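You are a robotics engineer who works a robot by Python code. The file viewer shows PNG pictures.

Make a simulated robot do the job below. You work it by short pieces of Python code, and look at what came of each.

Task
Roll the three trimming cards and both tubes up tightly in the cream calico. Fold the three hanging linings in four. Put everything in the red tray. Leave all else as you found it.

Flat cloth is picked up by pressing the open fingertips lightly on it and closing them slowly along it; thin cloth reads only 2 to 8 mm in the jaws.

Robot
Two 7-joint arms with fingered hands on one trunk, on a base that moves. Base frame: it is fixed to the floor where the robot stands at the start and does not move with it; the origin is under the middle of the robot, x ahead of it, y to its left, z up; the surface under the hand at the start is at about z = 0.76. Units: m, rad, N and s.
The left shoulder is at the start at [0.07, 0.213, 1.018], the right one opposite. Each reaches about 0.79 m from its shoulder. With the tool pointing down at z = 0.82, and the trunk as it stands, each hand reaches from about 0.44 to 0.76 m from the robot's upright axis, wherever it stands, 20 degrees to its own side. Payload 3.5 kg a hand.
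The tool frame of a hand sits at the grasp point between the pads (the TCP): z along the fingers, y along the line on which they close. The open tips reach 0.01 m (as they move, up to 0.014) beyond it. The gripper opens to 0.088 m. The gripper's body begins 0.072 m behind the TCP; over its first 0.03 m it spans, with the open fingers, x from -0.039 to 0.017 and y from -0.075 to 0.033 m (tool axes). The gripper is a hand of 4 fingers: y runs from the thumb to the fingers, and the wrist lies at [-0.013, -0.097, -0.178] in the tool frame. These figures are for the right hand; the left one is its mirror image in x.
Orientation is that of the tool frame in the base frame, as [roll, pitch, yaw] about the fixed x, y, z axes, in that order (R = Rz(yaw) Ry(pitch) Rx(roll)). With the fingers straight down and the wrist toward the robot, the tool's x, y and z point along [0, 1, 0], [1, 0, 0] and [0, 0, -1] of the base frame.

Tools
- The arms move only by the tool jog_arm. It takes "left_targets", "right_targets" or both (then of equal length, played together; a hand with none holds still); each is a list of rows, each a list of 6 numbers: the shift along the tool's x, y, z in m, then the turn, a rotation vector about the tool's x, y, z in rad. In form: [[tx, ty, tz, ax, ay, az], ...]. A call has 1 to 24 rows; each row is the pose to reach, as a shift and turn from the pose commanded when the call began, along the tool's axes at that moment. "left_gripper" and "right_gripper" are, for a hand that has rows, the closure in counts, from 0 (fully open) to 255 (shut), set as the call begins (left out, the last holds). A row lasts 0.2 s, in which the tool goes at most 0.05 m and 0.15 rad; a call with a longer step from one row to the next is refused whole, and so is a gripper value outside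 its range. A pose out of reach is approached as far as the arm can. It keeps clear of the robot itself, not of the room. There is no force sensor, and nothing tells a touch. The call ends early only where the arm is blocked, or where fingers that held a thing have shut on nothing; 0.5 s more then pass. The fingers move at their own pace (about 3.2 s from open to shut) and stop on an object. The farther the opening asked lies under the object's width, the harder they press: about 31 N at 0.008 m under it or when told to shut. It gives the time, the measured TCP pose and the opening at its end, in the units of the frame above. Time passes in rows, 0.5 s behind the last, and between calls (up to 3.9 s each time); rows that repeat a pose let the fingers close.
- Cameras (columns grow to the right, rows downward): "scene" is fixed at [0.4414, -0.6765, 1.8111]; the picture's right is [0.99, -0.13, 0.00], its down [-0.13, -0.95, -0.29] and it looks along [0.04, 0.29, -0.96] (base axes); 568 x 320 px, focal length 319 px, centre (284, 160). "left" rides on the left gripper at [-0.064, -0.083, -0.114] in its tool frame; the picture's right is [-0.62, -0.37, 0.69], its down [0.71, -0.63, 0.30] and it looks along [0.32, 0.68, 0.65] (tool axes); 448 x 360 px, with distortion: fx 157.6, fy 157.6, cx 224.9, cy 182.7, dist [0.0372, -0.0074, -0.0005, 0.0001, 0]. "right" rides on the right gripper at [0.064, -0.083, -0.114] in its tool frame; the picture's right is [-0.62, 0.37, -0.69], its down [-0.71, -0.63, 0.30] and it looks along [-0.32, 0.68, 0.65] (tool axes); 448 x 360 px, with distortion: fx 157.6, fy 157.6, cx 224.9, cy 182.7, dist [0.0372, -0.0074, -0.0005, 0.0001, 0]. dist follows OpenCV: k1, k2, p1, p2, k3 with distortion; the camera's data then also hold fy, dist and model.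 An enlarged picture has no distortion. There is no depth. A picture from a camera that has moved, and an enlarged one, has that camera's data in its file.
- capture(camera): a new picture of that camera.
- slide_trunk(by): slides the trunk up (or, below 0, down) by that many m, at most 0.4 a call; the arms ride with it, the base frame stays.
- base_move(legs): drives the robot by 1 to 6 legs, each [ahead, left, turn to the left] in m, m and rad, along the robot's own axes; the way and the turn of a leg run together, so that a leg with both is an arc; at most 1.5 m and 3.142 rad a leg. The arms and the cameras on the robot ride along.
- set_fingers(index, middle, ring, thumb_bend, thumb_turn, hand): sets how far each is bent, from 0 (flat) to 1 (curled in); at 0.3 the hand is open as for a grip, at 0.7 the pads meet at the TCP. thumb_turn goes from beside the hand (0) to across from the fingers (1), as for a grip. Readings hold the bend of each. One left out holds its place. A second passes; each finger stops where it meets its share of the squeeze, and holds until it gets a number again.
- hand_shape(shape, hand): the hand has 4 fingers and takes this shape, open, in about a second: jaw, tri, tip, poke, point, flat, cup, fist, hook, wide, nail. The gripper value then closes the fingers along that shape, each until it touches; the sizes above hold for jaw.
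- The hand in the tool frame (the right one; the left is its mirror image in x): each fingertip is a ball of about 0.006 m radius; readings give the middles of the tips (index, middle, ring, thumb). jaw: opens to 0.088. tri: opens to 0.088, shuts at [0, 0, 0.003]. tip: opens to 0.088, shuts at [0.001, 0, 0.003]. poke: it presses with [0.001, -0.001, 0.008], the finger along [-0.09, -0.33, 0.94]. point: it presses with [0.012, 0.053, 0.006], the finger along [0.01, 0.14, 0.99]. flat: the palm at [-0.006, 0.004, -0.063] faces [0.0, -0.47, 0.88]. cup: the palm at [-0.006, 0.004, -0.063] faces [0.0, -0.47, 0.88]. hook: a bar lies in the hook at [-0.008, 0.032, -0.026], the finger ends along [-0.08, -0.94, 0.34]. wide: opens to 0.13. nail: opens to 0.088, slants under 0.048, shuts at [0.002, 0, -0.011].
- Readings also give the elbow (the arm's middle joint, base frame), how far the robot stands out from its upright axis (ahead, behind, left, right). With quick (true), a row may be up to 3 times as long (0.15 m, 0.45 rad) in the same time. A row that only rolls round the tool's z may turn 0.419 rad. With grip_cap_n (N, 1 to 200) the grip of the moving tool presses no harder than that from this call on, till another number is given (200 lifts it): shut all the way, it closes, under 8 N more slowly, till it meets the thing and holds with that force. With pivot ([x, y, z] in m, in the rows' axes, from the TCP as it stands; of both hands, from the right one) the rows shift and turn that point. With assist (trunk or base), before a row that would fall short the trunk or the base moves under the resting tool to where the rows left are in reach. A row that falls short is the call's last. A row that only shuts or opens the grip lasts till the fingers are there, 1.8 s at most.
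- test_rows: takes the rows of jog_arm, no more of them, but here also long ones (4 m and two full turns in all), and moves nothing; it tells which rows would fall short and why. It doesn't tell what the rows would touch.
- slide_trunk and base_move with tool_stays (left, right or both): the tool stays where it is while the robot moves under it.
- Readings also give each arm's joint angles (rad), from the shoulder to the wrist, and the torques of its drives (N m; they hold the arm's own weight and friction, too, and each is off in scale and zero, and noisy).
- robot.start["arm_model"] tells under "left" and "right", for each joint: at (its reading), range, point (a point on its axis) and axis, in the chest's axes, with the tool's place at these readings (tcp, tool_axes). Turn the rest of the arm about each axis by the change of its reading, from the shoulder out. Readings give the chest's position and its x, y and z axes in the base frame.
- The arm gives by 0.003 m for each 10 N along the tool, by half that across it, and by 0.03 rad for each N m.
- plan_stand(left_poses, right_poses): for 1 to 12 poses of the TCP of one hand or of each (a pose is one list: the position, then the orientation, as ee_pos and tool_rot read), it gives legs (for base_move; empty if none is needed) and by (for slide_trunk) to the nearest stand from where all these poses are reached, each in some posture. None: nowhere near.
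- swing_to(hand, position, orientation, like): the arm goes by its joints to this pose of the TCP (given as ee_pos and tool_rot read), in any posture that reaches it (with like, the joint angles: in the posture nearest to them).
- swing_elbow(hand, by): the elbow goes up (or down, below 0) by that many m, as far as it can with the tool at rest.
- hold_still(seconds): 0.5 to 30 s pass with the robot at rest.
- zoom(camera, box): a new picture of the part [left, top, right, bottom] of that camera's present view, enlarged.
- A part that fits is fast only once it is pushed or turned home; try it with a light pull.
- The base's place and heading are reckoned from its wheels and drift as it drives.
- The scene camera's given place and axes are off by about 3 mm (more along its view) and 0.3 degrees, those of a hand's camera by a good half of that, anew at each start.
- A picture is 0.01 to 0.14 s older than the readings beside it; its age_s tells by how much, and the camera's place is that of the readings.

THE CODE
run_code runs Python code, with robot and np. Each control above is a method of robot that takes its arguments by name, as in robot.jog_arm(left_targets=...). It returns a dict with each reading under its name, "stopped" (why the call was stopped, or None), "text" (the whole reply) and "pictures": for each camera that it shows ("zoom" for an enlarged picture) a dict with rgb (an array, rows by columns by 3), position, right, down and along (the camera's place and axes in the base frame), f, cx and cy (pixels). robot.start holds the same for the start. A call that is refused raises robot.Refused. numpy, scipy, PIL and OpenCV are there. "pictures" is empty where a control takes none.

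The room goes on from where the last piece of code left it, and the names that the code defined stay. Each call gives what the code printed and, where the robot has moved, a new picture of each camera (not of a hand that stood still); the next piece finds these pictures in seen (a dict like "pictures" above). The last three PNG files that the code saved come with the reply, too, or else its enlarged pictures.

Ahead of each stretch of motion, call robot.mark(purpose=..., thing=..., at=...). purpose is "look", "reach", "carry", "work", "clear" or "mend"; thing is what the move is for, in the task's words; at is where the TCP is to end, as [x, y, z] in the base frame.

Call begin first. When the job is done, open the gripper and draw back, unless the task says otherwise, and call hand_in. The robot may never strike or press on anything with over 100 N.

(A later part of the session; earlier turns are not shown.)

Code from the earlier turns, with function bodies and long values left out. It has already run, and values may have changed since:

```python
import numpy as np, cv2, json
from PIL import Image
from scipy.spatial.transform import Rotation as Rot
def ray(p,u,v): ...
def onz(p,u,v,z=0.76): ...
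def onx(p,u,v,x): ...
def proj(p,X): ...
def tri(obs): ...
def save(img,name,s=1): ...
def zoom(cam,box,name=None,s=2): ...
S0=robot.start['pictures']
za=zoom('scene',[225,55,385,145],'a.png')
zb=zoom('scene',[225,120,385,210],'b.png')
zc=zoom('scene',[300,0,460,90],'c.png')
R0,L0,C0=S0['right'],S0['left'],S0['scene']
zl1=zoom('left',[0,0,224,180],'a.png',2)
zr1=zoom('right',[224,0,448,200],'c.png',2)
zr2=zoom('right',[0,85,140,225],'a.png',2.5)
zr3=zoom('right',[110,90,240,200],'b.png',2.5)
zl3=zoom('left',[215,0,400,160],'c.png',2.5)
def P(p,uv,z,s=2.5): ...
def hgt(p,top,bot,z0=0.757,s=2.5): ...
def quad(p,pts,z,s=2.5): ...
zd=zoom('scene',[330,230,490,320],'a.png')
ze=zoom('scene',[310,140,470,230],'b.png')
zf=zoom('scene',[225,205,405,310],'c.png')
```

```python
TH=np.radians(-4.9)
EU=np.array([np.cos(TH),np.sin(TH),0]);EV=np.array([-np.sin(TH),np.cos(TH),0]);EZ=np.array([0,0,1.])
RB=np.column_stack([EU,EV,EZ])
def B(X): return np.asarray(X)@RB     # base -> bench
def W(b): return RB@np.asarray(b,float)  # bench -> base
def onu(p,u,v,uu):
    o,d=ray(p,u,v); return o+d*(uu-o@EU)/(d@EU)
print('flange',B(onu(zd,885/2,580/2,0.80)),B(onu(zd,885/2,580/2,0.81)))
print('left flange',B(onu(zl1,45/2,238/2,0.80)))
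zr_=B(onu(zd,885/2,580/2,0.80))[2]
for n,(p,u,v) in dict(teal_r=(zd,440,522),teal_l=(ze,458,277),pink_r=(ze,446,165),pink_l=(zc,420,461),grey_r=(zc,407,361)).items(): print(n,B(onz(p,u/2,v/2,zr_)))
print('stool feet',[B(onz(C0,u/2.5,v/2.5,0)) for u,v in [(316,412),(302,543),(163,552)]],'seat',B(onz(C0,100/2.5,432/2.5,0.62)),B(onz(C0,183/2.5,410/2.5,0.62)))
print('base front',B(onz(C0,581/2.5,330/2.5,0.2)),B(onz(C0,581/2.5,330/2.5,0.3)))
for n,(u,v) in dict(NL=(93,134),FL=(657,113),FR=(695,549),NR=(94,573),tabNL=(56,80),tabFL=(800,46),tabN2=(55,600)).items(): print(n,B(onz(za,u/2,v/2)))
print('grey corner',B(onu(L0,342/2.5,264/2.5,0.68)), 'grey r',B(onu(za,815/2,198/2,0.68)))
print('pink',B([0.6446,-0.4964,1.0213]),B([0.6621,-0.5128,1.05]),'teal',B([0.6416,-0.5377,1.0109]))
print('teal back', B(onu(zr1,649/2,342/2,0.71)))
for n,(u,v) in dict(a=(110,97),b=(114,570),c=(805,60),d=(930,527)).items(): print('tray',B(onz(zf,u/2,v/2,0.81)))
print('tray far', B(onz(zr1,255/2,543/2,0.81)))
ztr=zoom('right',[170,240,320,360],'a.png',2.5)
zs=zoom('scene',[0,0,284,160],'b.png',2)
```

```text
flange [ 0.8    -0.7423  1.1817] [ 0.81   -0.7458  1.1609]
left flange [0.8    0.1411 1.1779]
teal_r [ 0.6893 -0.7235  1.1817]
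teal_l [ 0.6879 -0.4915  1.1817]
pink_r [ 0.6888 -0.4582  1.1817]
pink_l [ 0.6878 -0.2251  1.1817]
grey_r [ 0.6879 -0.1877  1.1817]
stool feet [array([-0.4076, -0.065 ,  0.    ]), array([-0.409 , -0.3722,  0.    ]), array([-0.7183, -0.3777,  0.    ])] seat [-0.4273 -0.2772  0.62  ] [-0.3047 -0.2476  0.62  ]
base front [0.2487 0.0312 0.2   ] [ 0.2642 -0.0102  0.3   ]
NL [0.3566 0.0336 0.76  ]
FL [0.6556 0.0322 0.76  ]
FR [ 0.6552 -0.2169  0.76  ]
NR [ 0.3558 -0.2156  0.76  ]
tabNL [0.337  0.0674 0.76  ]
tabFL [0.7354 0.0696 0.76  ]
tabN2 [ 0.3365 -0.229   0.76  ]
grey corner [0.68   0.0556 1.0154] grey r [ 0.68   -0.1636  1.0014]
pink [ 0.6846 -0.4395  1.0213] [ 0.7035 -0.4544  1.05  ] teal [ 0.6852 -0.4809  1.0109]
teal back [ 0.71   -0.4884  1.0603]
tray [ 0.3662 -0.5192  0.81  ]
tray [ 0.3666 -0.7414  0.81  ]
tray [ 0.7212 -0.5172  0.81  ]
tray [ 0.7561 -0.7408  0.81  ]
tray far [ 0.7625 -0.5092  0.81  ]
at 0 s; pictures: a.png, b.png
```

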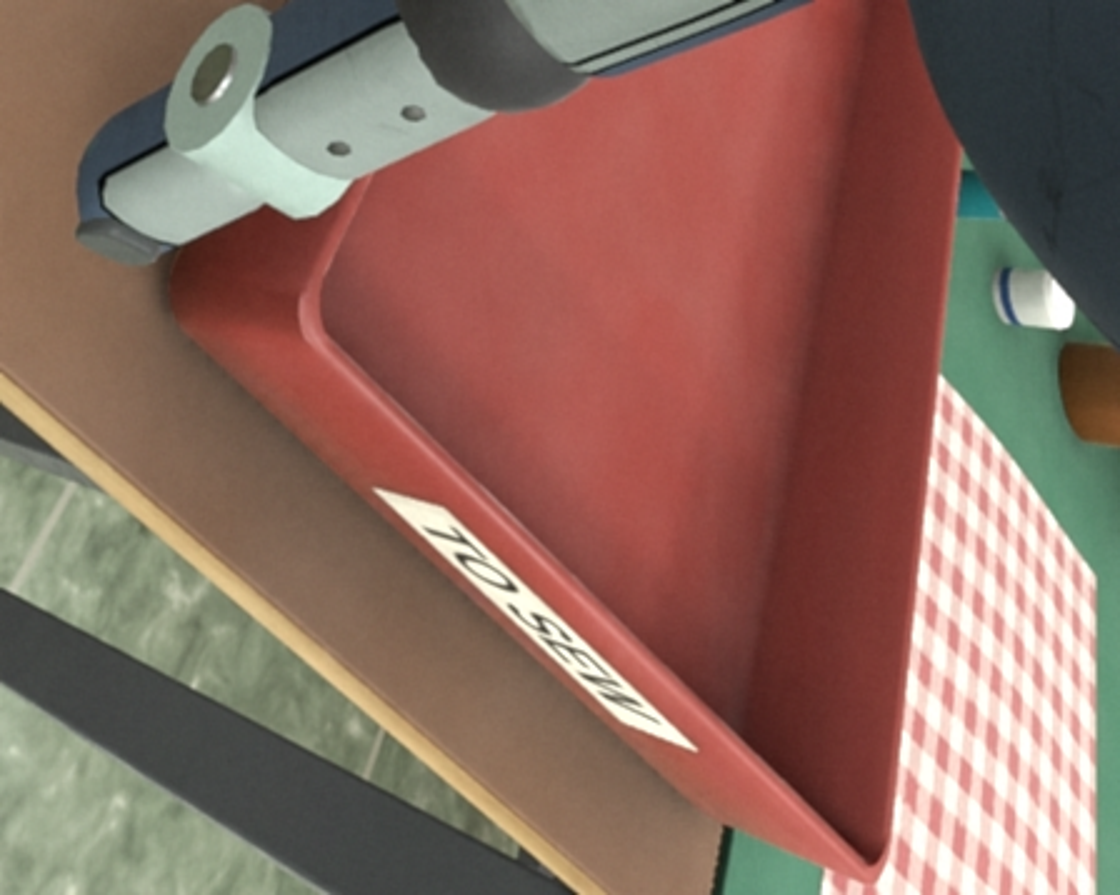

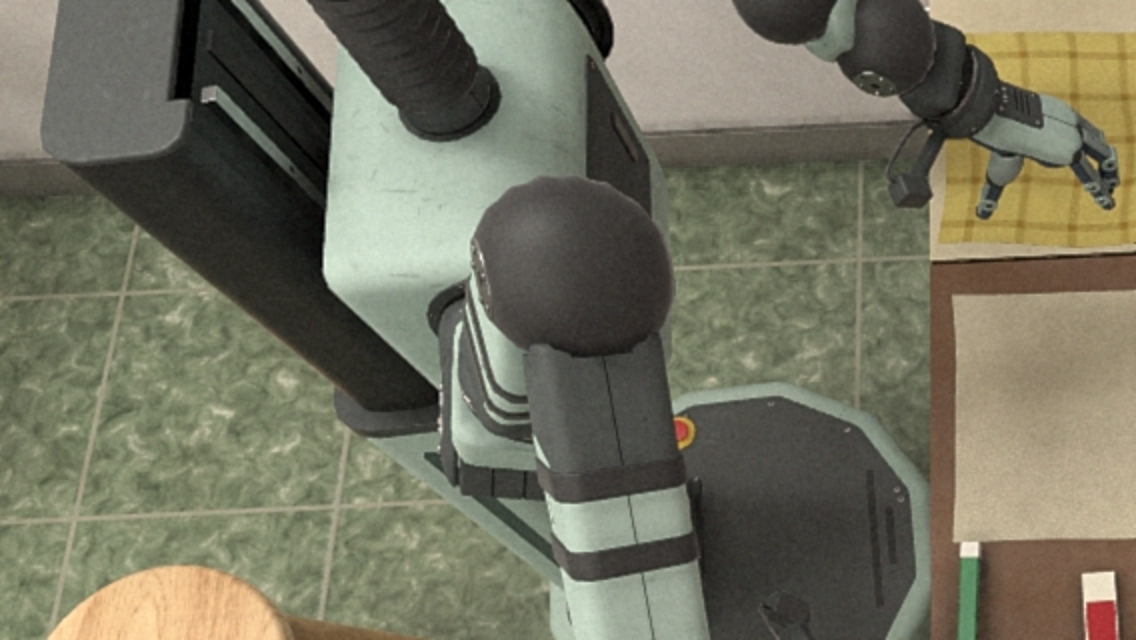

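```python
from scipy.optimize import least_squares
AM=robot.start['arm_model']
def fk(hand,q):
    m=AM[hand];R=np.eye(3);t=np.zeros(3);pts=[]
    for i in range(7):
        a=np.array(m['axis'][i]);a=a/np.linalg.norm(a);p=np.array(m['point'][i])
        pts.append(R@p+t)
        Ri=Rot.from_rotvec(a*(q[i]-m['at'][i])).as_matrix()
        t=R@(p-Ri@p)+t;R=R@Ri
    return R@np.array(m['tcp'])+t, R@np.array(m['tool_axes']).T, np.array(pts)
R_DOWN=np.array([[0,1,0],[1,0,0],[0,0,-1.]]).T
def Rz(a): return Rot.from_euler('z',a,degrees=True).as_matrix()
def Ry(a): return Rot.from_euler('y',a,degrees=True).as_matrix()
def Rx(a): return Rot.from_euler('x',a,degrees=True).as_matrix()
def ori(yaw=0,pitch=0,roll=0):
    # bench frame; pitch>0: fingers point away from robot; roll>0: fingers point to the left
    return Rz(yaw)@Ry(-pitch)@Rx(roll)@R_DOWN
def ik(hand,p,R,q0=None,n=1):
    m=AM[hand];lo,hi=np.array(m['range']).T
    best=None;rng=np.random.default_rng(0)
    for k in range(n):
        qs=np.array(m['at'] if q0 is None else q0) if k==0 else rng.uniform(lo,hi)
        def f(q):
            a,Ra,_=fk(hand,q)
            return np.r_[(a-p),0.2*Rot.from_matrix(Ra@R.T).as_rotvec(),0.002*(q-qs)]
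        r=least_squares(f,np.clip(qs,lo+0.06,hi-0.06),bounds=(lo+0.05,hi-0.05),max_nfev=60)
        e=np.linalg.norm(r.fun[:6])
        if best is None or e<best[0]: best=(e,r.x)
        if e<1e-3: break
    return best
for h in ('left','right'):
    p,R,pts=fk(h,AM[h]['at']); print(h,p,(pts-p)@R)
import time;t0=time.time()
for ch in (0.95,1.02,1.12,1.22):
  print('chest',ch)
  for pitch in (25,0,-30,-60):
    print(' pitch',pitch,[ (x,round(ik('right',np.array([x,-0.07,0.77-ch]),ori(0,pitch))[0],3)) for x in (0.3,0.35,0.4,0.45,0.5,0.55,0.6,0.65,0.7,0.75,0.8)])
print(time.time()-t0)
```

```text
left [ 0.4498 -0.0203 -0.0822] [[ 0.1657 -0.382  -0.0857]
 [ 0.2332 -0.3822 -0.0856]
 [ 0.2311 -0.3374 -0.1619]
 [ 0.2015 -0.2198 -0.3316]
 [ 0.0171 -0.1498 -0.2269]
 [ 0.0126 -0.0968 -0.1778]
 [ 0.0127 -0.0637 -0.134 ]]
right [ 0.3377 -0.4445 -0.1208] [[ 0.2997 -0.2713 -0.1203]
 [ 0.2322 -0.271  -0.1208]
 [ 0.2209 -0.2295 -0.1982]
 [ 0.1667 -0.1278 -0.372 ]
 [-0.0048 -0.1465 -0.2299]
 [-0.0126 -0.0969 -0.1778]
 [-0.0125 -0.0638 -0.1338]]
chest 0.95
 pitch 25 [(0.3, np.float64(0.079)), (0.35, np.float64(0.052)), (0.4, np.float64(0.023)), (0.45, np.float64(0.0)), (0.5, np.float64(0.0)), (0.55, np.float64(0.0)), (0.6, np.float64(0.0)), (0.65, np.float64(0.0)), (0.7, np.float64(0.0)), (0.75, np.float64(0.0)), (0.8, np.float64(0.0))]
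 pitch 0 [(0.3, np.float64(0.044)), (0.35, np.float64(0.016)), (0.4, np.float64(0.0)), (0.45, np.float64(0.0)), (0.5, np.float64(0.0)), (0.55, np.float64(0.0)), (0.6, np.float64(0.0)), (0.65, np.float64(0.0)), (0.7, np.float64(0.0)), (0.75, np.float64(0.006)), (0.8, np.float64(0.043))]
 pitch -30 [(0.3, np.float64(0.0)), (0.35, np.float64(0.0)), (0.4, np.float64(0.0)), (0.45, np.float64(0.0)), (0.5, np.float64(0.0)), (0.55, np.float64(0.0)), (0.6, np.float64(0.0)), (0.65, np.float64(0.007)), (0.7, np.float64(0.041)), (0.75, np.float64(0.076)), (0.8, np.float64(0.111))]
 pitch -60 [(0.3, np.float64(0.0)), (0.35, np.float64(0.0)), (0.4, np.float64(0.0)), (0.45, np.float64(0.0)), (0.5, np.float64(0.0)), (0.55, np.float64(0.007)), (0.6, np.float64(0.043)), (0.65, np.float64(0.079)), (0.7, np.float64(0.114)), (0.75, np.float64(0.149)), (0.8, np.float64(0.183))]
chest 1.02
 pitch 25 [(0.3, np.float64(0.064)), (0.35, np.float64(0.029)), (0.4, np.float64(0.0)), (0.45, np.float64(0.0)), (0.5, np.float64(0.0)), (0.55, np.float64(0.0)), (0.6, np.float64(0.0)), (0.65, np.float64(0.0)), (0.7, np.float64(0.0)), (0.75, np.float64(0.0)), (0.8, np.float64(0.006))]
 pitch 0 [(0.3, np.float64(0.037)), (0.35, np.float64(0.009)), (0.4, np.float64(0.0)), (0.45, np.float64(0.0)), (0.5, np.float64(0.0)), (0.55, np.float64(0.0)), (0.6, np.float64(0.0)), (0.65, np.float64(0.0)), (0.7, np.float64(0.0)), (0.75, np.float64(0.009)), (0.8, np.float64(0.048))]
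 pitch -30 [(0.3, np.float64(0.0)), (0.35, np.float64(0.0)), (0.4, np.float64(0.0)), (0.45, np.float64(0.0)), (0.5, np.float64(0.0)), (0.55, np.float64(0.0)), (0.6, np.float64(0.0)), (0.65, np.float64(0.008)), (0.7, np.float64(0.042)), (0.75, np.float64(0.077)), (0.8, np.float64(0.113))]
 pitch -60 [(0.3, np.float64(0.0)), (0.35, np.float64(0.0)), (0.4, np.float64(0.0)), (0.45, np.float64(0.0)), (0.5, np.float64(0.0)), (0.55, np.float64(0.011)), (0.6, np.float64(0.046)), (0.65, np.float64(0.081)), (0.7, np.float64(0.115)), (0.75, np.float64(0.15)), (0.8, np.float64(0.184))]
chest 1.12
 pitch 25 [(0.3, np.float64(0.017)), (0.35, np.float64(0.0)), (0.4, np.float64(0.0)), (0.45, np.float64(0.0)), (0.5, np.float64(0.0)), (0.55, np.float64(0.0)), (0.6, np.float64(0.0)), (0.65, np.float64(0.0)), (0.7, np.float64(0.0)), (0.75, np.float64(0.0)), (0.8, np.float64(0.035))]
 pitch 0 [(0.3, np.float64(0.0)), (0.35, np.float64(0.0)), (0.4, np.float64(0.0)), (0.45, np.float64(0.0)), (0.5, np.float64(0.0)), (0.55, np.float64(0.0)), (0.6, np.float64(0.0)), (0.65, np.float64(0.0)), (0.7, np.float64(0.0)), (0.75, np.float64(0.026)), (0.8, np.float64(0.066))]
 pitch -30 [(0.3, np.float64(0.0)), (0.35, np.float64(0.0)), (0.4, np.float64(0.0)), (0.45, np.float64(0.0)), (0.5, np.float64(0.0)), (0.55, np.float64(0.0)), (0.6, np.float64(0.0)), (0.65, np.float64(0.02)), (0.7, np.float64(0.054)), (0.75, np.float64(0.089)), (0.8, np.float64(0.126))]
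 pitch -60 [(0.3, np.float64(0.0)), (0.35, np.float64(0.0)), (0.4, np.float64(0.0)), (0.45, np.float64(0.0)), (0.5, np.float64(0.0)), (0.55, np.float64(0.025)), (0.6, np.float64(0.058)), (0.65, np.float64(0.092)), (0.7, np.float64(0.126)), (0.75, np.float64(0.16)), (0.8, np.float64(0.194))]
chest 1.22
 pitch 25 [(0.3, np.float64(0.001)), (0.35, np.float64(0.0)), (0.4, np.float64(0.0)), (0.45, np.float64(0.0)), (0.5, np.float64(0.0)), (0.55, np.float64(0.0)), (0.6, np.float64(0.0)), (0.65, np.float64(0.0)), (0.7, np.float64(0.0)), (0.75, np.float64(0.037)), (0.8, np.float64(0.078))]
 pitch 0 [(0.3, np.float64(0.0)), (0.35, np.float64(0.0)), (0.4, np.float64(0.0)), (0.45, np.float64(0.0)), (0.5, np.float64(0.0)), (0.55, np.float64(0.0)), (0.6, np.float64(0.0)), (0.65, np.float64(0.0)), (0.7, np.float64(0.02)), (0.75, np.float64(0.059)), (0.8, np.float64(0.099))]
 pitch -30 [(0.3, np.float64(0.0)), (0.35, np.float64(0.0)), (0.4, np.float64(0.0)), (0.45, np.float64(0.0)), (0.5, np.float64(0.0)), (0.55, np.float64(0.0)), (0.6, np.float64(0.01)), (0.65, np.float64(0.043)), (0.7, np.float64(0.078)), (0.75, np.float64(0.113)), (0.8, np.float64(0.15))]
 pitch -60 [(0.3, np.float64(0.0)), (0.35, np.float64(0.0)), (0.4, np.float64(0.0)), (0.45, np.float64(0.0)), (0.5, np.float64(0.019)), (0.55, np.float64(0.05)), (0.6, np.float64(0.081)), (0.65, np.float64(0.114)), (0.7, np.float64(0.146)), (0.75, np.float64(0.18)), (0.8, np.float64(0.214))]
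7.6681482791900635
at 0 s; pictures: none, as the robot has not moved
```

```python
def rpy(Rb): return Rot.from_matrix(RB@Rb).as_euler('xyz')
def pose6(b,Rb): return [float(x) for x in np.r_[W(b),rpy(Rb)]]
RP=[((0.366,-0.285,0.77),ori(-3)),((0.48,-0.3225,0.77),ori(1)),((0.6386,-0.346,0.77),ori()),((0.743,-0.253,0.77),ori(2,3)),((0.54,-0.083,0.78),ori()),((0.36,-0.17,0.77),ori()),((0.65,-0.17,0.77),ori()),((0.52,-0.17,0.93),ori()),((0.52,-0.66,0.80),ori(-90))]
LP=[((0.7415,-0.054,0.77),ori(-11.6)),((0.54,-0.083,0.80),ori()),((0.36,0.0,0.77),ori()),((0.65,0.0,0.77),ori()),((0.52,0.0,0.93),ori())]
r=robot.plan_stand(left_poses=[pose6(*a) for a in LP],right_poses=[pose6(*a) for a in RP]); print(r['text'])
for u0,v0,ch in [(0.02,-0.14,1.10),(0.03,-0.14,1.12),(0.02,-0.14,1.14),(0.04,-0.14,1.14)]:
    o=np.array([u0,v0,ch])
    print(u0,v0,ch,[round(float(ik('right',np.array(p)-o,R,n=2)[0]),3) for p,R in RP],[round(float(ik('left',np.array(p)-o,R,n=2)[0]),3) for p,R in LP])
```

```text
legs: None
by: None
0.02 -0.14 1.1 [0.006, 0.0, 0.0, 0.0, 0.0, 0.0, 0.0, 0.0, 0.0] [0.001, 0.0, 0.007, 0.0, 0.0]
0.03 -0.14 1.12 [0.001, 0.0, 0.0, 0.0, 0.0, 0.0, 0.0, 0.0, 0.0] [0.0, 0.0, 0.001, 0.0, 0.0]
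0.02 -0.14 1.14 [0.001, 0.0, 0.0, 0.0, 0.0, 0.0, 0.0, 0.0, 0.0] [0.008, 0.0, 0.0, 0.0, 0.0]
0.04 -0.14 1.14 [0.001, 0.0, 0.0, 0.0, 0.0, 0.0, 0.0, 0.0, 0.0] [0.0, 0.0, 0.0, 0.0, 0.0]
at 0 s; pictures: scene
```

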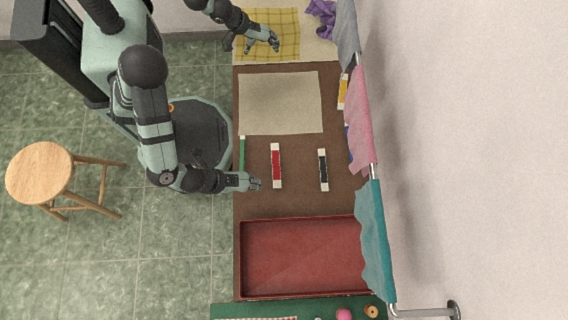

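```python
st=dict(robot.start)
def meas(h,s=None):
    s=s or st
    return np.array(s[h+'_ee_pos']),Rot.from_euler('xyz',s[h+'_tool_rot']).as_matrix()
CMD={h:meas(h) for h in('left','right')}
def row(h,p,R):
    p0,R0_=CMD[h]
    return [float(x) for x in np.r_[R0_.T@(p-p0),Rot.from_matrix(R0_.T@R).as_rotvec()]]
for p in [(0.33,-0.15,0.77),(0.36,-0.15,0.77),(0.40,-0.15,0.77),(0.33,-0.03,0.77),(0.36,-0.03,0.77),(0.40,-0.03,0.77),(0.70,-0.1,0.77),(0.73,-0.1,0.77),(0.52,0.06,0.78)]:
    r=robot.test_rows(right_targets=[row('right',np.array(p),ori())]); print(p,r['text'])
for nm,rp,lp in [('items',RP[:5],LP[:2]),('items no green',RP[1:5],LP[:2]),('wrap',RP[5:8],LP[2:]),('wrap+green',RP[5:8]+RP[:1],LP[2:]),('tray',[RP[4],RP[8]],None)]:
    kw=dict(right_poses=[pose6(*a) for a in rp])
    if lp: kw['left_poses']=[pose6(*a) for a in lp]
    print(nm,robot.plan_stand(**kw)['text'])
```

```text
(0.33, -0.15, 0.77) right hand would fall short: row 1 (row 1: joint 4 at its end (1 is at the shoulder); short by 0.231 m and 0.0 rad; the last pose is in reach with the trunk moved by 0.1 m; with assist the robot looks for a place from which the rows are in reach)
right fingertips at the last pose, as now bent (base frame): [[0.378, -0.144, 0.768], [0.379, -0.158, 0.767], [0.379, -0.172, 0.771], [0.279, -0.149, 0.769]]
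(0.36, -0.15, 0.77) right hand would fall short: row 1 (row 1: joint 4 at its end (1 is at the shoulder); short by 0.22 m and 0.0 rad; the last pose is in reach with the trunk moved by 0.1 m; with assist the robot looks for a place from which the rows are in reach)
right fingertips at the last pose, as now bent (base frame): [[0.408, -0.144, 0.769], [0.409, -0.158, 0.768], [0.409, -0.172, 0.771], [0.309, -0.149, 0.77]]
(0.4, -0.15, 0.77) right hand would fall short: row 1 (row 1: joint 4 at its end (1 is at the shoulder); short by 0.199 m and 0.0 rad; another posture of the arm reaches the last pose; with assist the robot looks for a place from which the rows are in reach)
right fingertips at the last pose, as now bent (base frame): [[0.448, -0.144, 0.768], [0.449, -0.158, 0.768], [0.449, -0.172, 0.771], [0.349, -0.149, 0.769]]
(0.33, -0.03, 0.77) right hand would fall short: row 1 (row 1: joint 4 at its end (1 is at the shoulder); short by 0.345 m and 0.0 rad; another posture of the arm reaches the last pose; with assist the robot looks for a place from which the rows are in reach)
right fingertips at the last pose, as now bent (base frame): [[0.378, -0.024, 0.768], [0.379, -0.038, 0.767], [0.379, -0.052, 0.77], [0.279, -0.029, 0.769]]
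(0.36, -0.03, 0.77) right hand would fall short: row 1 (row 1: joint 4 at its end (1 is at the shoulder); short by 0.338 m and 0.0 rad; another posture of the arm reaches the last pose; with assist the robot looks for a place from which the rows are in reach)
right fingertips at the last pose, as now bent (base frame): [[0.408, -0.024, 0.768], [0.409, -0.038, 0.767], [0.409, -0.052, 0.77], [0.309, -0.029, 0.769]]
(0.4, -0.03, 0.77) right hand would fall short: row 1 (row 1: joint 4 at its end (1 is at the shoulder); short by 0.327 m and 0.0 rad; another posture of the arm reaches the last pose; with assist the robot looks for a place from which the rows are in reach)
right fingertips at the last pose, as now bent (base frame): [[0.448, -0.024, 0.768], [0.449, -0.038, 0.767], [0.449, -0.052, 0.77], [0.349, -0.029, 0.769]]
(0.7, -0.1, 0.77) right hand would fall short: row 1 (row 1: the arm would meet the other arm; short by 0.023 m and 0.0 rad; another posture of the arm reaches the last pose; with assist the robot looks for a place from which the rows are in reach)
right fingertips at the last pose, as now bent (base frame): [[0.748, -0.095, 0.768], [0.749, -0.109, 0.767], [0.749, -0.123, 0.77], [0.649, -0.099, 0.769]]
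(0.73, -0.1, 0.77) right hand would fall short: row 1 (row 1: the arm would meet the other arm; short by 0.023 m and 0.0 rad; another posture of the arm reaches the last pose; with assist the robot looks for a place from which the rows are in reach)
right fingertips at the last pose, as now bent (base frame): [[0.778, -0.095, 0.768], [0.779, -0.109, 0.768], [0.779, -0.123, 0.771], [0.679, -0.1, 0.769]]
(0.52, 0.06, 0.78) right hand would fall short: row 1 (row 1: the arm would meet the robot's body; short by 0.309 m and 0.0 rad; the last pose is in reach with the trunk moved by 0.2 m; with assist the robot looks for a place from which the rows are in reach)
right fingertips at the last pose, as now bent (base frame): [[0.568, 0.066, 0.778], [0.569, 0.052, 0.777], [0.569, 0.038, 0.78], [0.469, 0.061, 0.779]]
items legs: [[0.15, -0.225, 0.0], [0.0, 0.0, -0.262]]
by: 0.2
items no green legs: [[0.225, -0.225, 0.0]]
by: 0.2
wrap legs: [[0.075, -0.075, 0.0]]
by: 0.2
wrap+green legs: [[0.0, 0.0, -0.262]]
by: 0.0
tray legs: [[0.075, -0.075, 0.0], [0.0, 0.0, 0.262]]
by: 0.0
at 0 s; pictures: scene
```

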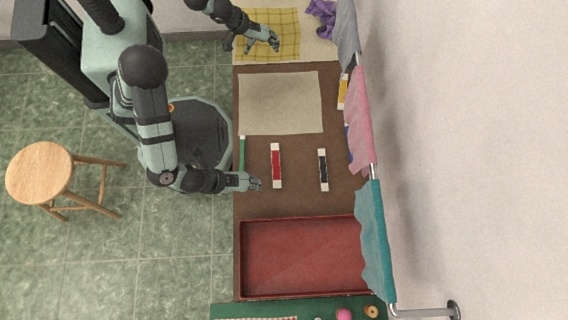

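```python
for u0,v0,ch in [(0.04,-0.15,1.16),(0.06,-0.15,1.18),(0.06,-0.15,1.15),(0.08,-0.15,1.21)]:
    o=np.array([u0,v0,ch])
    print(u0,v0,ch,[round(float(ik('right',np.array(p)-o,R,n=2)[0]),3) for p,R in RP],[round(float(ik('left',np.array(p)-o,R,n=2)[0]),3) for p,R in LP])
    for h,(p,R) in [('right',RP[0]),('right',RP[3]),('right',RP[5]),('left',LP[0]),('left',LP[2])]:
        e,q=ik(h,np.array(p)-o,R,n=2); print('   ',h,p,q.round(2),'elbow',(fk(h,q)[2][3]+o).round(2))
```

```text
0.04 -0.15 1.16 [0.001, 0.0, 0.0, 0.0, 0.0, 0.0, 0.0, 0.0, 0.0] [0.0, 0.0, 0.0, 0.0, 0.0]
    right (0.366, -0.285, 0.77) [ 1.3   0.48  0.45  2.34 -1.42  1.53 -2.02] elbow [ 0.36 -0.49  1.07]
    right (0.743, -0.253, 0.77) [ 1.46 -0.27 -0.38  0.59 -0.1  -0.19  0.45] elbow [ 0.39 -0.29  1.1 ]
    right (0.36, -0.17, 0.77) [ 1.63 -0.35  0.78  2.13  1.41  0.75  1.08] elbow [ 0.38 -0.24  1.16]
    left (0.7415, -0.054, 0.77) [ 1.4  -0.11  0.3   0.41  0.17 -0.33 -0.36] elbow [0.39 0.02 1.08]
    left (0.36, 0.0, 0.77) [ 1.68 -0.15  0.44  2.38  1.23  1.09  1.08] elbow [0.4  0.01 1.17]
0.06 -0.15 1.18 [0.0, 0.0, 0.0, 0.0, 0.0, 0.0, 0.0, 0.0, 0.0] [0.0, 0.0, 0.001, 0.0, 0.0]
    right (0.366, -0.285, 0.77) [ 1.36  0.28  0.22  2.31 -1.42  1.54 -1.72] elbow [ 0.4  -0.44  1.09]
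    right (0.743, -0.253, 0.77) [ 1.48 -0.3  -0.37  0.74 -0.08 -0.08  0.45] elbow [ 0.41 -0.28  1.13]
    right (0.36, -0.17, 0.77) [ 1.19  0.06  0.57  2.11 -1.42  1.81 -1.93] elbow [ 0.39 -0.36  1.05]
    left (0.7415, -0.054, 0.77) [ 1.45 -0.06  0.39  0.62  0.21 -0.17 -0.43] elbow [0.42 0.04 1.12]
    left (0.36, 0.0, 0.77) [ 1.53 -0.35  0.31  2.34  1.42  1.1   1.46] elbow [ 0.4  -0.05  1.14]
0.06 -0.15 1.15 [0.0, 0.0, 0.0, 0.0, 0.0, 0.0, 0.0, 0.0, 0.0] [0.0, 0.0, 0.003, 0.0, 0.0]
    right (0.366, -0.285, 0.77) [ 1.49  0.21  0.15  2.43 -1.42  1.57 -1.63] elbow [ 0.41 -0.42  1.1 ]
    right (0.743, -0.253, 0.77) [ 1.6  -0.33 -0.37  0.87 -0.11 -0.06  0.46] elbow [ 0.41 -0.28  1.13]
    right (0.36, -0.17, 0.77) [ 1.3   0.03  0.56  2.21 -1.42  1.88 -1.88] elbow [ 0.41 -0.35  1.05]
    left (0.7415, -0.054, 0.77) [ 1.56 -0.03  0.43  0.77  0.24 -0.14 -0.43] elbow [0.42 0.04 1.12]
    left (0.36, 0.0, 0.77) [ 1.64 -0.35  0.37  2.45  1.42  1.07  1.48] elbow [ 0.4  -0.05  1.14]
0.08 -0.15 1.21 [0.0, 0.0, 0.0, 0.0, 0.0, 0.0, 0.0, 0.0, 0.0] [0.0, 0.0, 0.006, 0.0, 0.0]
    right (0.366, -0.285, 0.77) [ 1.32  0.23  0.18  2.25 -1.19  1.53 -1.44] elbow [ 0.42 -0.42  1.11]
    right (0.743, -0.253, 0.77) [ 1.44 -0.31 -0.35  0.79 -0.04  0.    0.44] elbow [ 0.43 -0.28  1.15]
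    right (0.36, -0.17, 0.77) [ 1.11  0.04  0.52  2.05 -1.34  1.77 -1.83] elbow [ 0.4  -0.36  1.06]
    left (0.7415, -0.054, 0.77) [ 1.42 -0.04  0.4   0.7   0.19 -0.07 -0.43] elbow [0.43 0.04 1.14]
    left (0.36, 0.0, 0.77) [ 1.41 -0.35  0.27  2.26  1.42  1.13  1.45] elbow [ 0.41 -0.04  1.14]
at 0 s; pictures: none, as the robot has not moved
```

```python
def tips(h,s=None):
    s=s or st; p,R=meas(h,s); return p+np.array(s[h+'_fingertips'])@R.T
def overlay(p,pts,name,s=2,r=0.006,lines=()):
    im=cv2.resize(np.ascontiguousarray(p['rgb']).astype(np.uint8),None,fx=s,fy=s,interpolation=cv2.INTER_CUBIC)
    for X in pts:
        uv=proj(p,X)*s; d=(np.array(X)-p['position'])@p['along']
        cv2.circle(im,tuple(int(round(x)) for x in uv),max(2,int(r*p['f']*s/d)),(255,255,0),1)
    for L in lines:
        uv=np.array([proj(p,X)*s for X in L]).round().astype(np.int32)
        cv2.polylines(im,[uv],False,(0,255,255),1)
    Image.fromarray(im).save(name)
def zoom_at(cam,X,half,name=None,s=2,p=None,aspect=None):
    p=p or robot.capture(camera=cam)['pictures'][cam]
    u,v=proj(p,X);H,Wd=p['rgb'].shape[:2];hw=half*Wd/H
    u=np.clip(u,hw,Wd-hw);v=np.clip(v,half,H-half)
    return zoom(cam,[int(u-hw),int(v-half),int(u+hw),int(v+half)],name,s)
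z=zoom('right',[160,150,310,290]);overlay(z,tips('right'),'a.png')
z=zoom('left',[150,150,300,290]);overlay(z,tips('left'),'b.png')
z=zoom_at('scene',tips('left').mean(0),27);overlay(z,tips('left'),'c1.png')
z=zoom_at('scene',tips('right').mean(0),27);overlay(z,tips('right'),'c2.png')
save(np.vstack([np.array(Image.open('c1.png')),np.array(Image.open('c2.png'))]),'c.png',0.8)
save(np.array(Image.open('a.png')),'a.png');save(np.array(Image.open('b.png')),'b.png')
```

```text
at 0 s; pictures: c.png, a.png, b.png
```

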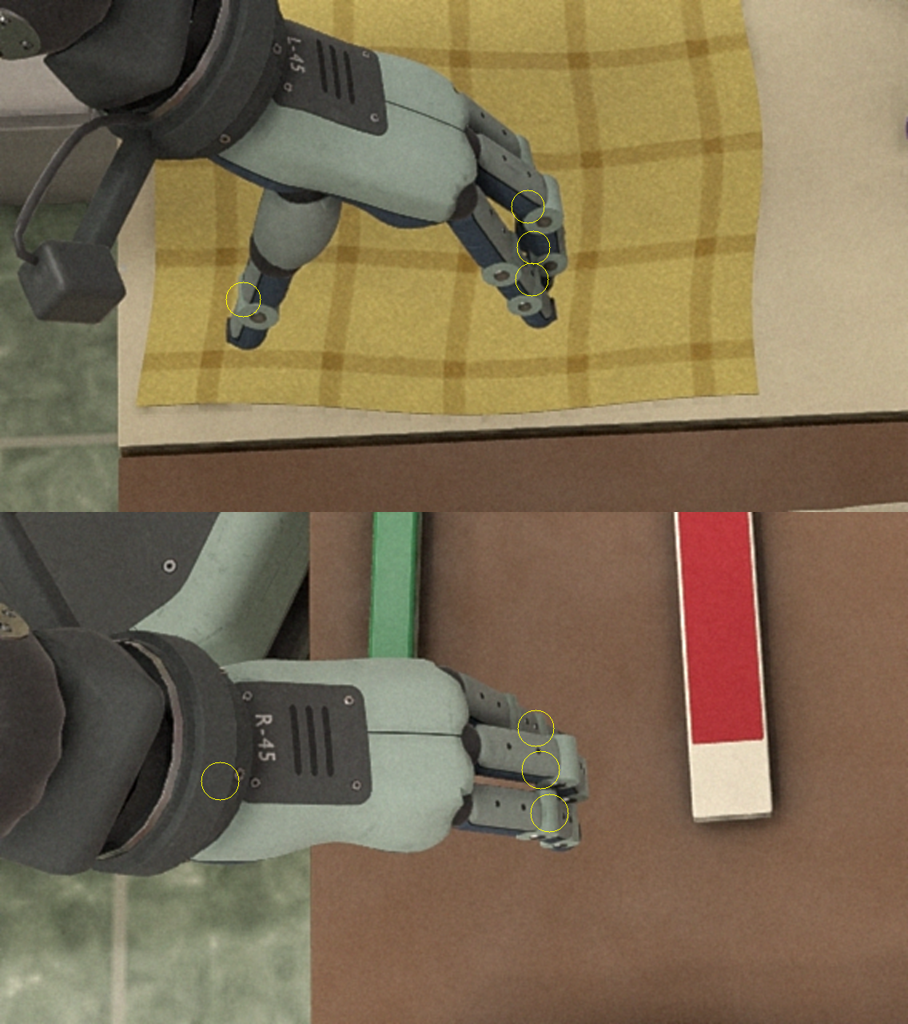

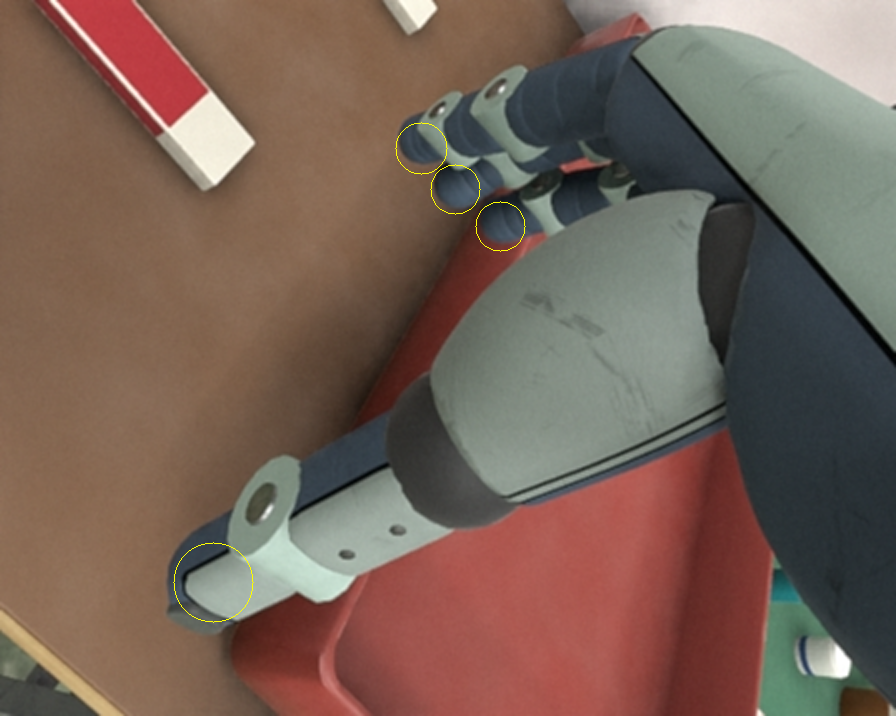

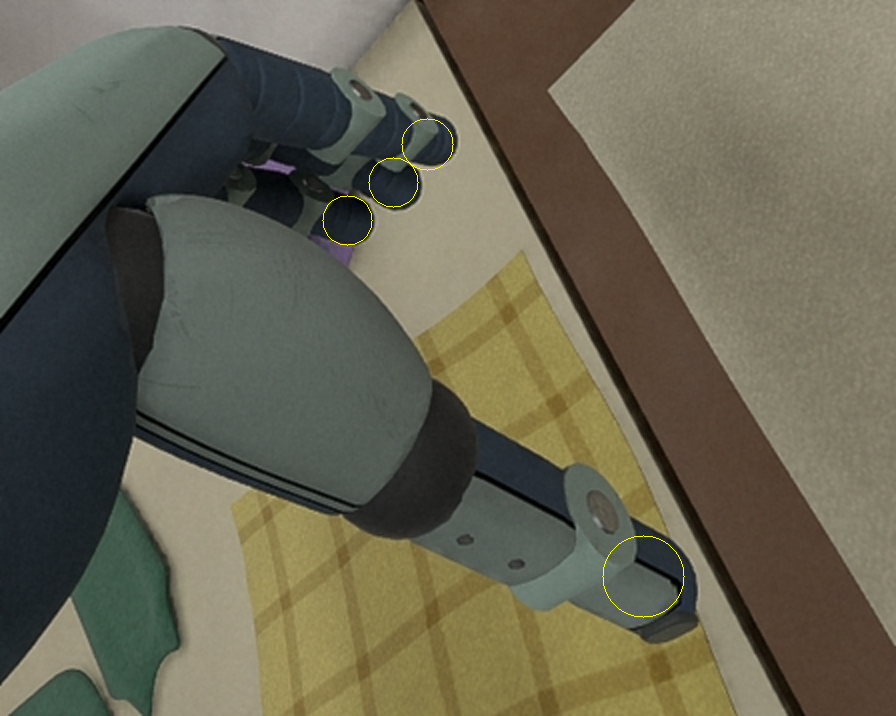

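```python
from scipy.spatial.transform import Slerp
def upd(r):
    global st
    st=dict(st); st.update({k:v for k,v in r.items() if k!='pictures'}); return r
def sync(*hs):
    for h in (hs or ('left','right')): CMD[h]=meas(h)
def dense(start,wps,blend=0.03,N=40):
    """start=(p,R) base; wps list of (b,Rb[,blend]) in bench frame -> dense pos, rotvec rel. to start"""
    p0,R0_=start
    K=[np.r_[p0,0,0,0]];bl=[0]
    for w in wps:
        K.append(np.r_[W(w[0]),Rot.from_matrix(R0_.T@RB@w[1]).as_rotvec()*0.3]);bl.append(w[2] if len(w)>2 else blend)
    out=[K[0]]
    for i in range(1,len(K)):
        a=K[i]
        if i<len(K)-1 and bl[i]>0:
            d0=K[i-1]-a;d1=K[i+1]-a;l0=np.linalg.norm(d0)+1e-9;l1=np.linalg.norm(d1)+1e-9
            s0=a+d0/l0*min(bl[i],l0*(0.5 if i>1 else 0.9));s1=a+d1/l1*min(bl[i],l1*(0.5 if i<len(K)-2 else 0.9))
            for t in np.linspace(0,1,12): out.append((1-t)**2*s0+2*t*(1-t)*a+t*t*s1)
        else: out.append(a)
    return np.array(out)
def plen(D):
    d=np.diff(D,axis=0)
    return np.r_[0,np.cumsum(np.maximum(np.linalg.norm(d[:,:3],axis=1),np.linalg.norm(d[:,3:],axis=1))+1e-9)]
def profile(L,v,v0,v1,acc=0.012):
    s=np.linspace(0,L,400)
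    sp=np.minimum(v,np.minimum(np.sqrt(v0**2+2*acc*s),np.sqrt(v1**2+2*acc*0.6*(L-s))))
    t=np.r_[0,np.cumsum(np.diff(s)/((sp[1:]+sp[:-1])/2))]
    n=max(1,int(np.ceil(t[-1])))
    return np.interp(np.linspace(0,t[-1],n+1)[1:],t,s)/max(L,1e-9)
def plan(v=0.04,v0=0.008,v1=0.003,blend=0.03,hold=0,nmin=0,**paths):
    D={h:dense(CMD[h],w,blend) for h,w in paths.items() if w}
    S={h:plen(d) for h,d in D.items()}
    L=max(s[-1] for s in S.values()); fr=profile(L,v,v0,v1)
    if len(fr)<nmin: fr=np.interp(np.linspace(0,1,nmin+1)[1:],np.linspace(0,1,len(fr)+1),np.r_[0,fr])
    fr=np.r_[fr,[1.0]*hold]
    out={}
    for h in D:
        X=np.array([np.interp(fr*S[h][-1],S[h],D[h][:,k]) for k in range(6)]).T
        out[h]=[(x[:3],CMD[h][1]@Rot.from_rotvec(x[3:]/0.3).as_matrix()) for x in X]
    return out
def test(pl):
    n=len(next(iter(pl.values())));idx=np.unique(np.linspace(0,n-1,min(n,24)).round().astype(int))
    r=robot.test_rows(**{h+'_targets':[row(h,*pl[h][i]) for i in idx] for h in pl})
    print(n,'rows:',' | '.join(l for l in r['text'].split('\n') if 'fingertips' not in l)); return r
def show(r=None,hs=('left','right')):
    for h in hs:
        p,R=meas(h);pc,Rc=CMD[h]
        print(h,'B',B(p),'err mm',(B(p-pc)*1000).round(1),'rot',np.degrees(B(Rot.from_matrix(R@Rc.T).as_rotvec())).round(1),'gap',st[h+'_finger_gap'],'q',np.round(st[h+'_joint angles'],2))
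    print('t',st['time_s'],'chest',st['chest position'],'stopped',r and r['stopped'])
def run(pl,lg=None,rg=None,**kw):
    n=len(next(iter(pl.values())));k=int(np.ceil(n/24));cuts=np.linspace(0,n,k+1).round().astype(int)
    for a,b in zip(cuts[:-1],cuts[1:]):
        args={h+'_targets':[row(h,*x) for x in pl[h][a:b]] for h in pl}
        if lg is not None and a==0: args['left_gripper']=int(lg)
        if rg is not None and a==0: args['right_gripper']=int(rg)
        r=upd(robot.jog_arm(**args,**kw))
        for h in pl: CMD[h]=pl[h][b-1]
        bad=r['stopped'] or any(np.linalg.norm(meas(h)[0]-CMD[h][0])>0.012 for h in pl)
        if bad:
            print('!!',r['text'][:900]); sync(*pl.keys()); break
    show(r,tuple(pl.keys())); return r
def cnt(gap): return int(np.clip(round(255*(1-gap/0.088)),0,255))
def mark(purpose,thing,b): robot.mark(purpose=purpose,thing=thing,at=[round(float(x),4) for x in W(b)])
G=B([0.340,-0.3153,0.773]);print(G)
pl=plan(right=[((G[0],G[1],0.815),ori(-3.3))]);test(pl)
pl=plan(right=[((G[0],G[1],0.815),ori(-3.3)),((G[0],G[1],0.768),ori(-3.3))]);test(pl)
pl=plan(left=[((0.52,0.15,0.90),ori(0))]);test(pl)
```

```text
[ 0.3657 -0.2851  0.773 ]
8 rows: right hand would fall short: row 4, 5, 6, 7, 8 (row 4: joint 4 at its end (1 is at the shoulder); short by 0.007 m and 0.0 rad; the last pose is in reach with the trunk moved by 0.15 m; with assist the robot looks for a place from which the rows are in reach)
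9 rows: right hand would fall short: row 4, 5, 6, 7, 8, 9 (row 4: joint 4 at its end (1 is at the shoulder); short by 0.016 m and 0.017 rad; the last pose is in reach with the trunk moved by 0.1 m; with assist the robot looks for a place from which the rows are in reach)
8 rows: every row is in reach
at 0 s; pictures: scene
```

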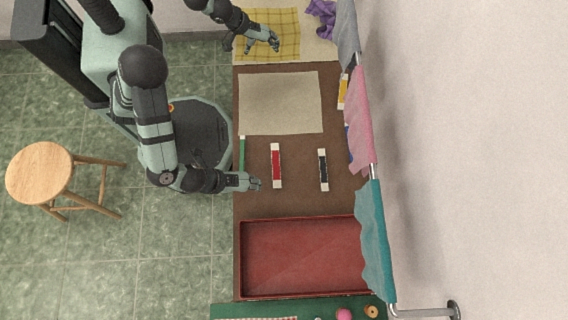

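```python
mark('reach','green tube',(G[0],G[1],0.77))
r=upd(robot.slide_trunk(by=0.15,tool_stays='both'));show(r);sync()
pl=plan(right=[((G[0],G[1],0.815),ori(-3.3)),((G[0],G[1],0.768),ori(-3.3))],left=[((0.52,0.15,0.90),ori(0))]);test(pl)
pl=plan(right=[((G[0],G[1],0.80),ori(-3.3)),((0.53,-0.085,0.81),ori(0)),((0.53,-0.085,0.77),ori(0))],left=[((0.52,0.15,0.90),ori(0))]);test(pl)
print(st['left_elbow'],st['right_elbow'],st['robot x, y, heading'])
```

```text
left B [0.4546 0.0164 0.9326] err mm [ 0.1  0.4 -0.4] rot [ 0.1  0.  -0.1] gap 0.0876 q [ 2.29 -0.2   0.86  1.97  0.86  0.2   0.5 ]
right B [ 0.3787 -0.416   0.8929] err mm [ 0.1  0.2 -0.6] rot [-0.   0.2  0.2] gap 0.0877 q [ 2.33  0.49 -1.02  2.18 -1.01  0.24 -1.  ]
t 2.7 chest [0.0032, -0.0024, 1.1675] stopped None
9 rows: every row is in reach
15 rows: every row is in reach
[0.296, 0.132, 1.3411] [0.2609, -0.3742, 1.327] [-0.0006, -0.0027, -0.001]
at 3 s; pictures: scene
```

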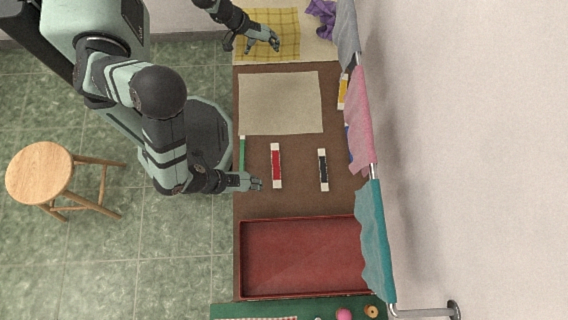

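```python
mark('reach','green tube',(G[0],G[1],0.77))
pl=plan(right=[((G[0],G[1]+0.002,0.83),ori(-3.3)),((G[0],G[1]+0.002,0.797),ori(-3.3))],left=[((0.52,0.15,0.90),ori(0))])
r=run(pl,rg=cnt(0.04));print(st['right_fingertips'],st['right_bend'])
pic1=r['pictures']
zz=zoom('right',[60,60,330,330],'a.png',2.5)
overlay(zz,tips('right'),'a.png',2.5)
```

```text
right B [ 0.3658 -0.283   0.7986] err mm [0.1 0.1 1.6] rot [-0.1 -0.  -0.2] gap 0.0406 q [ 1.93  0.4  -0.44  2.37 -0.85  0.95 -0.88]
left B [0.5188 0.1507 0.9008] err mm [-1.2  0.7  0.8] rot [-0.1 -0.   0.1] gap 0.0876 q [ 2.2   0.16  0.52  1.92  0.5   0.32 -0.06]
t 5.5 chest [0.0035, -0.0009, 1.1674] stopped None
[[0.005, 0.0266, 0.0025], [-0.0088, 0.0257, 0.0034], [-0.0227, 0.027, -0.0002], [-0.0002, -0.0267, 0.0019]] [0.52, 0.52, 0.51, 0.51, 1.0]
at 6 s; pictures: scene, right, left, a.png
```

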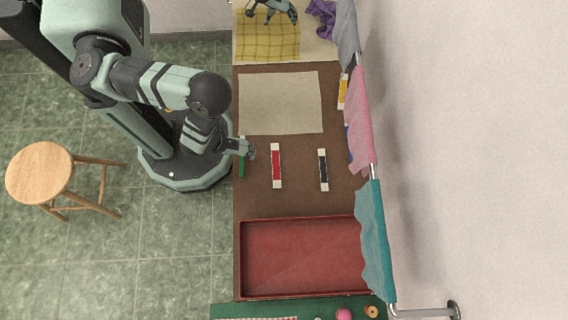

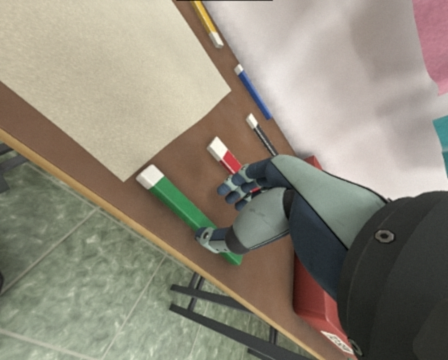

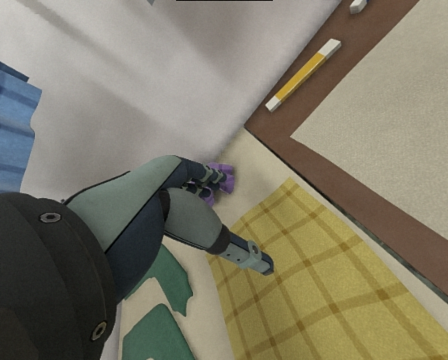

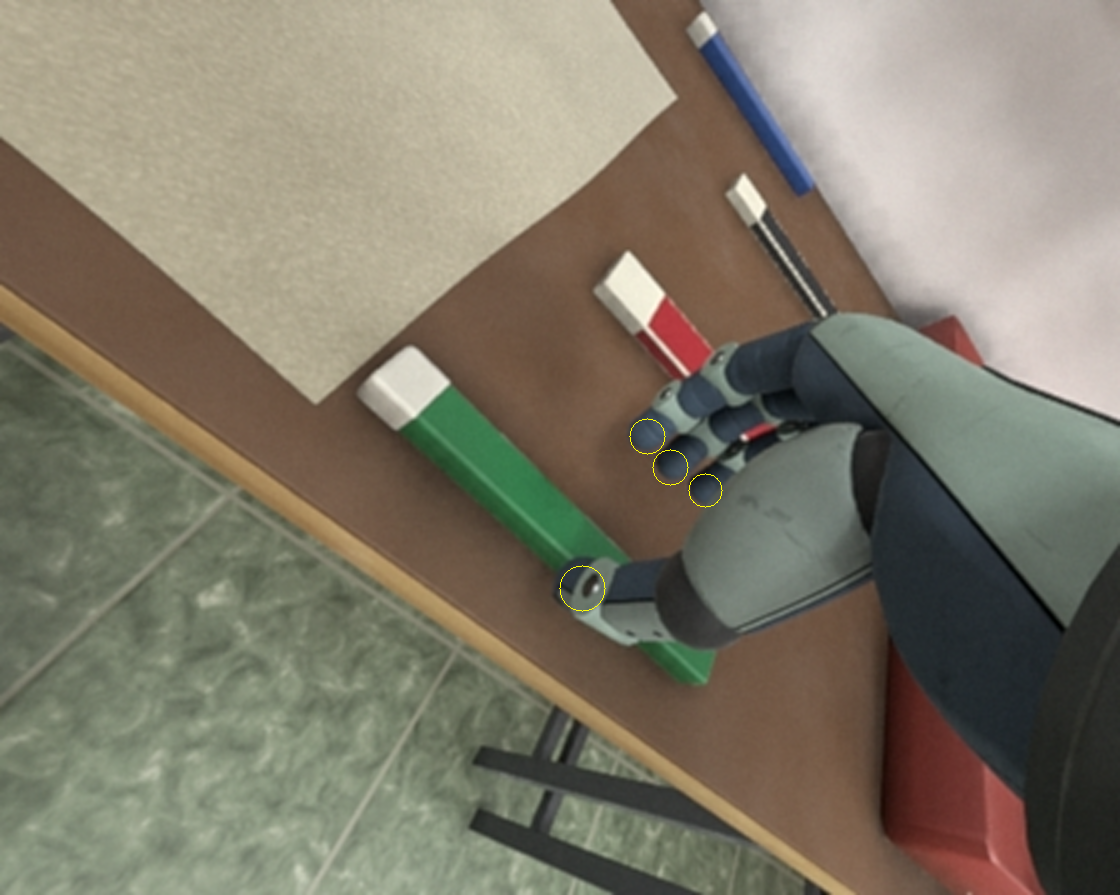

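```python
def T(*obs):
    X,e=tri([(p,u/s,v/s) for p,u,v,s in obs]); return B(X),np.round(e,4)
print('green TL near',T((zz,360,390,2.5),(zr2,80,126,2.5)))
print('green TL far',T((zz,412,345,2.5),(zr2,205,108,2.5)))
print('green cap near',T((zz,415,420,2.5),(zr2,165,204,2.5)),'bottom',T((zz,399,431,2.5),(zr2,162,243,2.5)))
print('green cap far',T((zz,451,384,2.5),(zr2,272,185,2.5)))
print('green R near',T((zz,706,681,2.5),(zr2,738,812,2.5)))
print('red TL far',T((zz,628,251,2.5),(zr3,248,135,2.5)),'near top',T((zz,603,285,2.5),(zr3,136,173,2.5)),'near bot',T((zz,594,291,2.5),(zr3,127,193,2.5)))
print('black TL far',T((zz,745,173,2.5),(zr3,742,96,2.5)),'bot',T((zz,725,194,2.5),(zr3,684,131,2.5)))
print('calico FR',T((zz,677,98,2.5),(R0,447,201,2.5)),T((zz,677,98,2.5),(zl3,723,420,2.5)))
print('calico NR',B(P(zz,(317,403),0.758)))
zl4=zoom('left',[220,0,380,160],'a.png',2.5)
```

```text
green TL near (array([ 0.3598, -0.2103,  0.7693]), array([0.0034, 0.0034]))
green TL far (array([ 0.3768, -0.2114,  0.7716]), array([0.0014, 0.0014]))
green cap near (array([ 0.3606, -0.2257,  0.7715]), array([0.0021, 0.0021])) bottom (array([ 0.3596, -0.2257,  0.7611]), array([0.0015, 0.0015]))
green cap far (array([ 0.3754, -0.2264,  0.772 ]), array([0.0013, 0.0013]))
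green R near (array([ 0.3531, -0.359 ,  0.772 ]), array([0.0007, 0.0007]))
red TL far (array([ 0.4906, -0.2448,  0.7685]), array([0.0014, 0.0014])) near top (array([ 0.4635, -0.2453,  0.7672]), array([0.0017, 0.0017])) near bot (array([ 0.4635, -0.2452,  0.761 ]), array([0.0015, 0.0015]))
black TL far (array([ 0.6426, -0.2743,  0.7715]), array([0.0012, 0.0012])) bot (array([ 0.6226, -0.2739,  0.7614]), array([0.0015, 0.0015]))
calico FR (array([ 0.6448, -0.2125,  0.7619]), array([0.0008, 0.0008])) (array([ 0.6595, -0.2124,  0.7543]), array([0.0008, 0.0008]))
calico NR [ 0.3512 -0.2062  0.758 ]
at 6 s; pictures: a.png
```

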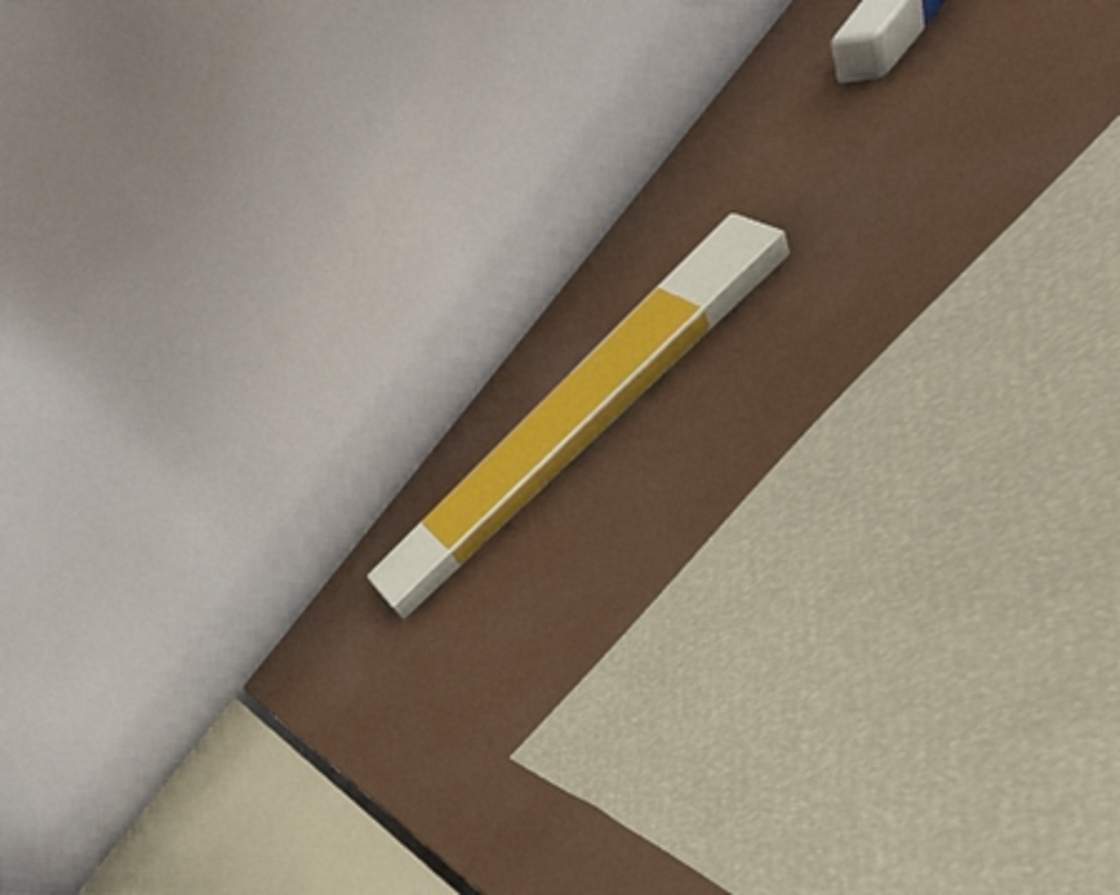

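```python
ZT=0.760
def grip(lg=None,rg=None,cap=None,n=1):
    args={}
    for h,g in (('left',lg),('right',rg)):
        if g is not None: args[h+'_targets']=[[0.0]*6]*n; args[h+'_gripper']=int(g)
    if cap: args['grip_cap_n']=cap
    r=upd(robot.jog_arm(**args)); show(r,[h for h,g in (('left',lg),('right',rg)) if g is not None])
    for h,g in (('left',lg),('right',rg)):
        if g is not None: print('  tips',st[h+'_fingertips'],st[h+'_bend'])
    return r
r=run(plan(right=[((0.3645,-0.283,0.7708),ori(-2.8))]))
print(st['right_joint torques'],st['right_fingertips'])
r=grip(rg=255,cap=10)
zz=zoom('right',[110,130,290,290],None);overlay(zz,tips('right'),'a.png',2.5)
```

```text
right B [ 0.3643 -0.2829  0.772 ] err mm [-0.2  0.1  1.2] rot [-0.2 -0.  -0.3] gap 0.0406 q [ 1.83  0.42 -0.39  2.29 -0.85  0.98 -0.88]
t 6.4 chest [0.0037, -0.0011, 1.1674] stopped None
[11.03, -1.43, -0.74, 1.23, -0.61, 0.26, 0.04] [[0.005, 0.0266, 0.0025], [-0.0088, 0.0257, 0.0034], [-0.0227, 0.027, -0.0002], [-0.0002, -0.0267, 0.0019]]
right B [ 0.3644 -0.2825  0.7725] err mm [-0.1  0.5  1.7] rot [-0.2 -0.  -0.3] gap 0.0105 q [ 1.83  0.42 -0.39  2.3  -0.85  0.98 -0.88]
t 8.7 chest [0.0036, -0.0009, 1.1674] stopped None
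  tips [[0.0073, 0.01, 0.0036], [-0.0085, 0.0105, 0.0025], [-0.0232, 0.009, 0.0005], [0.0004, -0.0134, 0.0034]] [0.66, 0.67, 0.68, 0.63, 1.0]
at 9 s; pictures: scene, right, a.png
```

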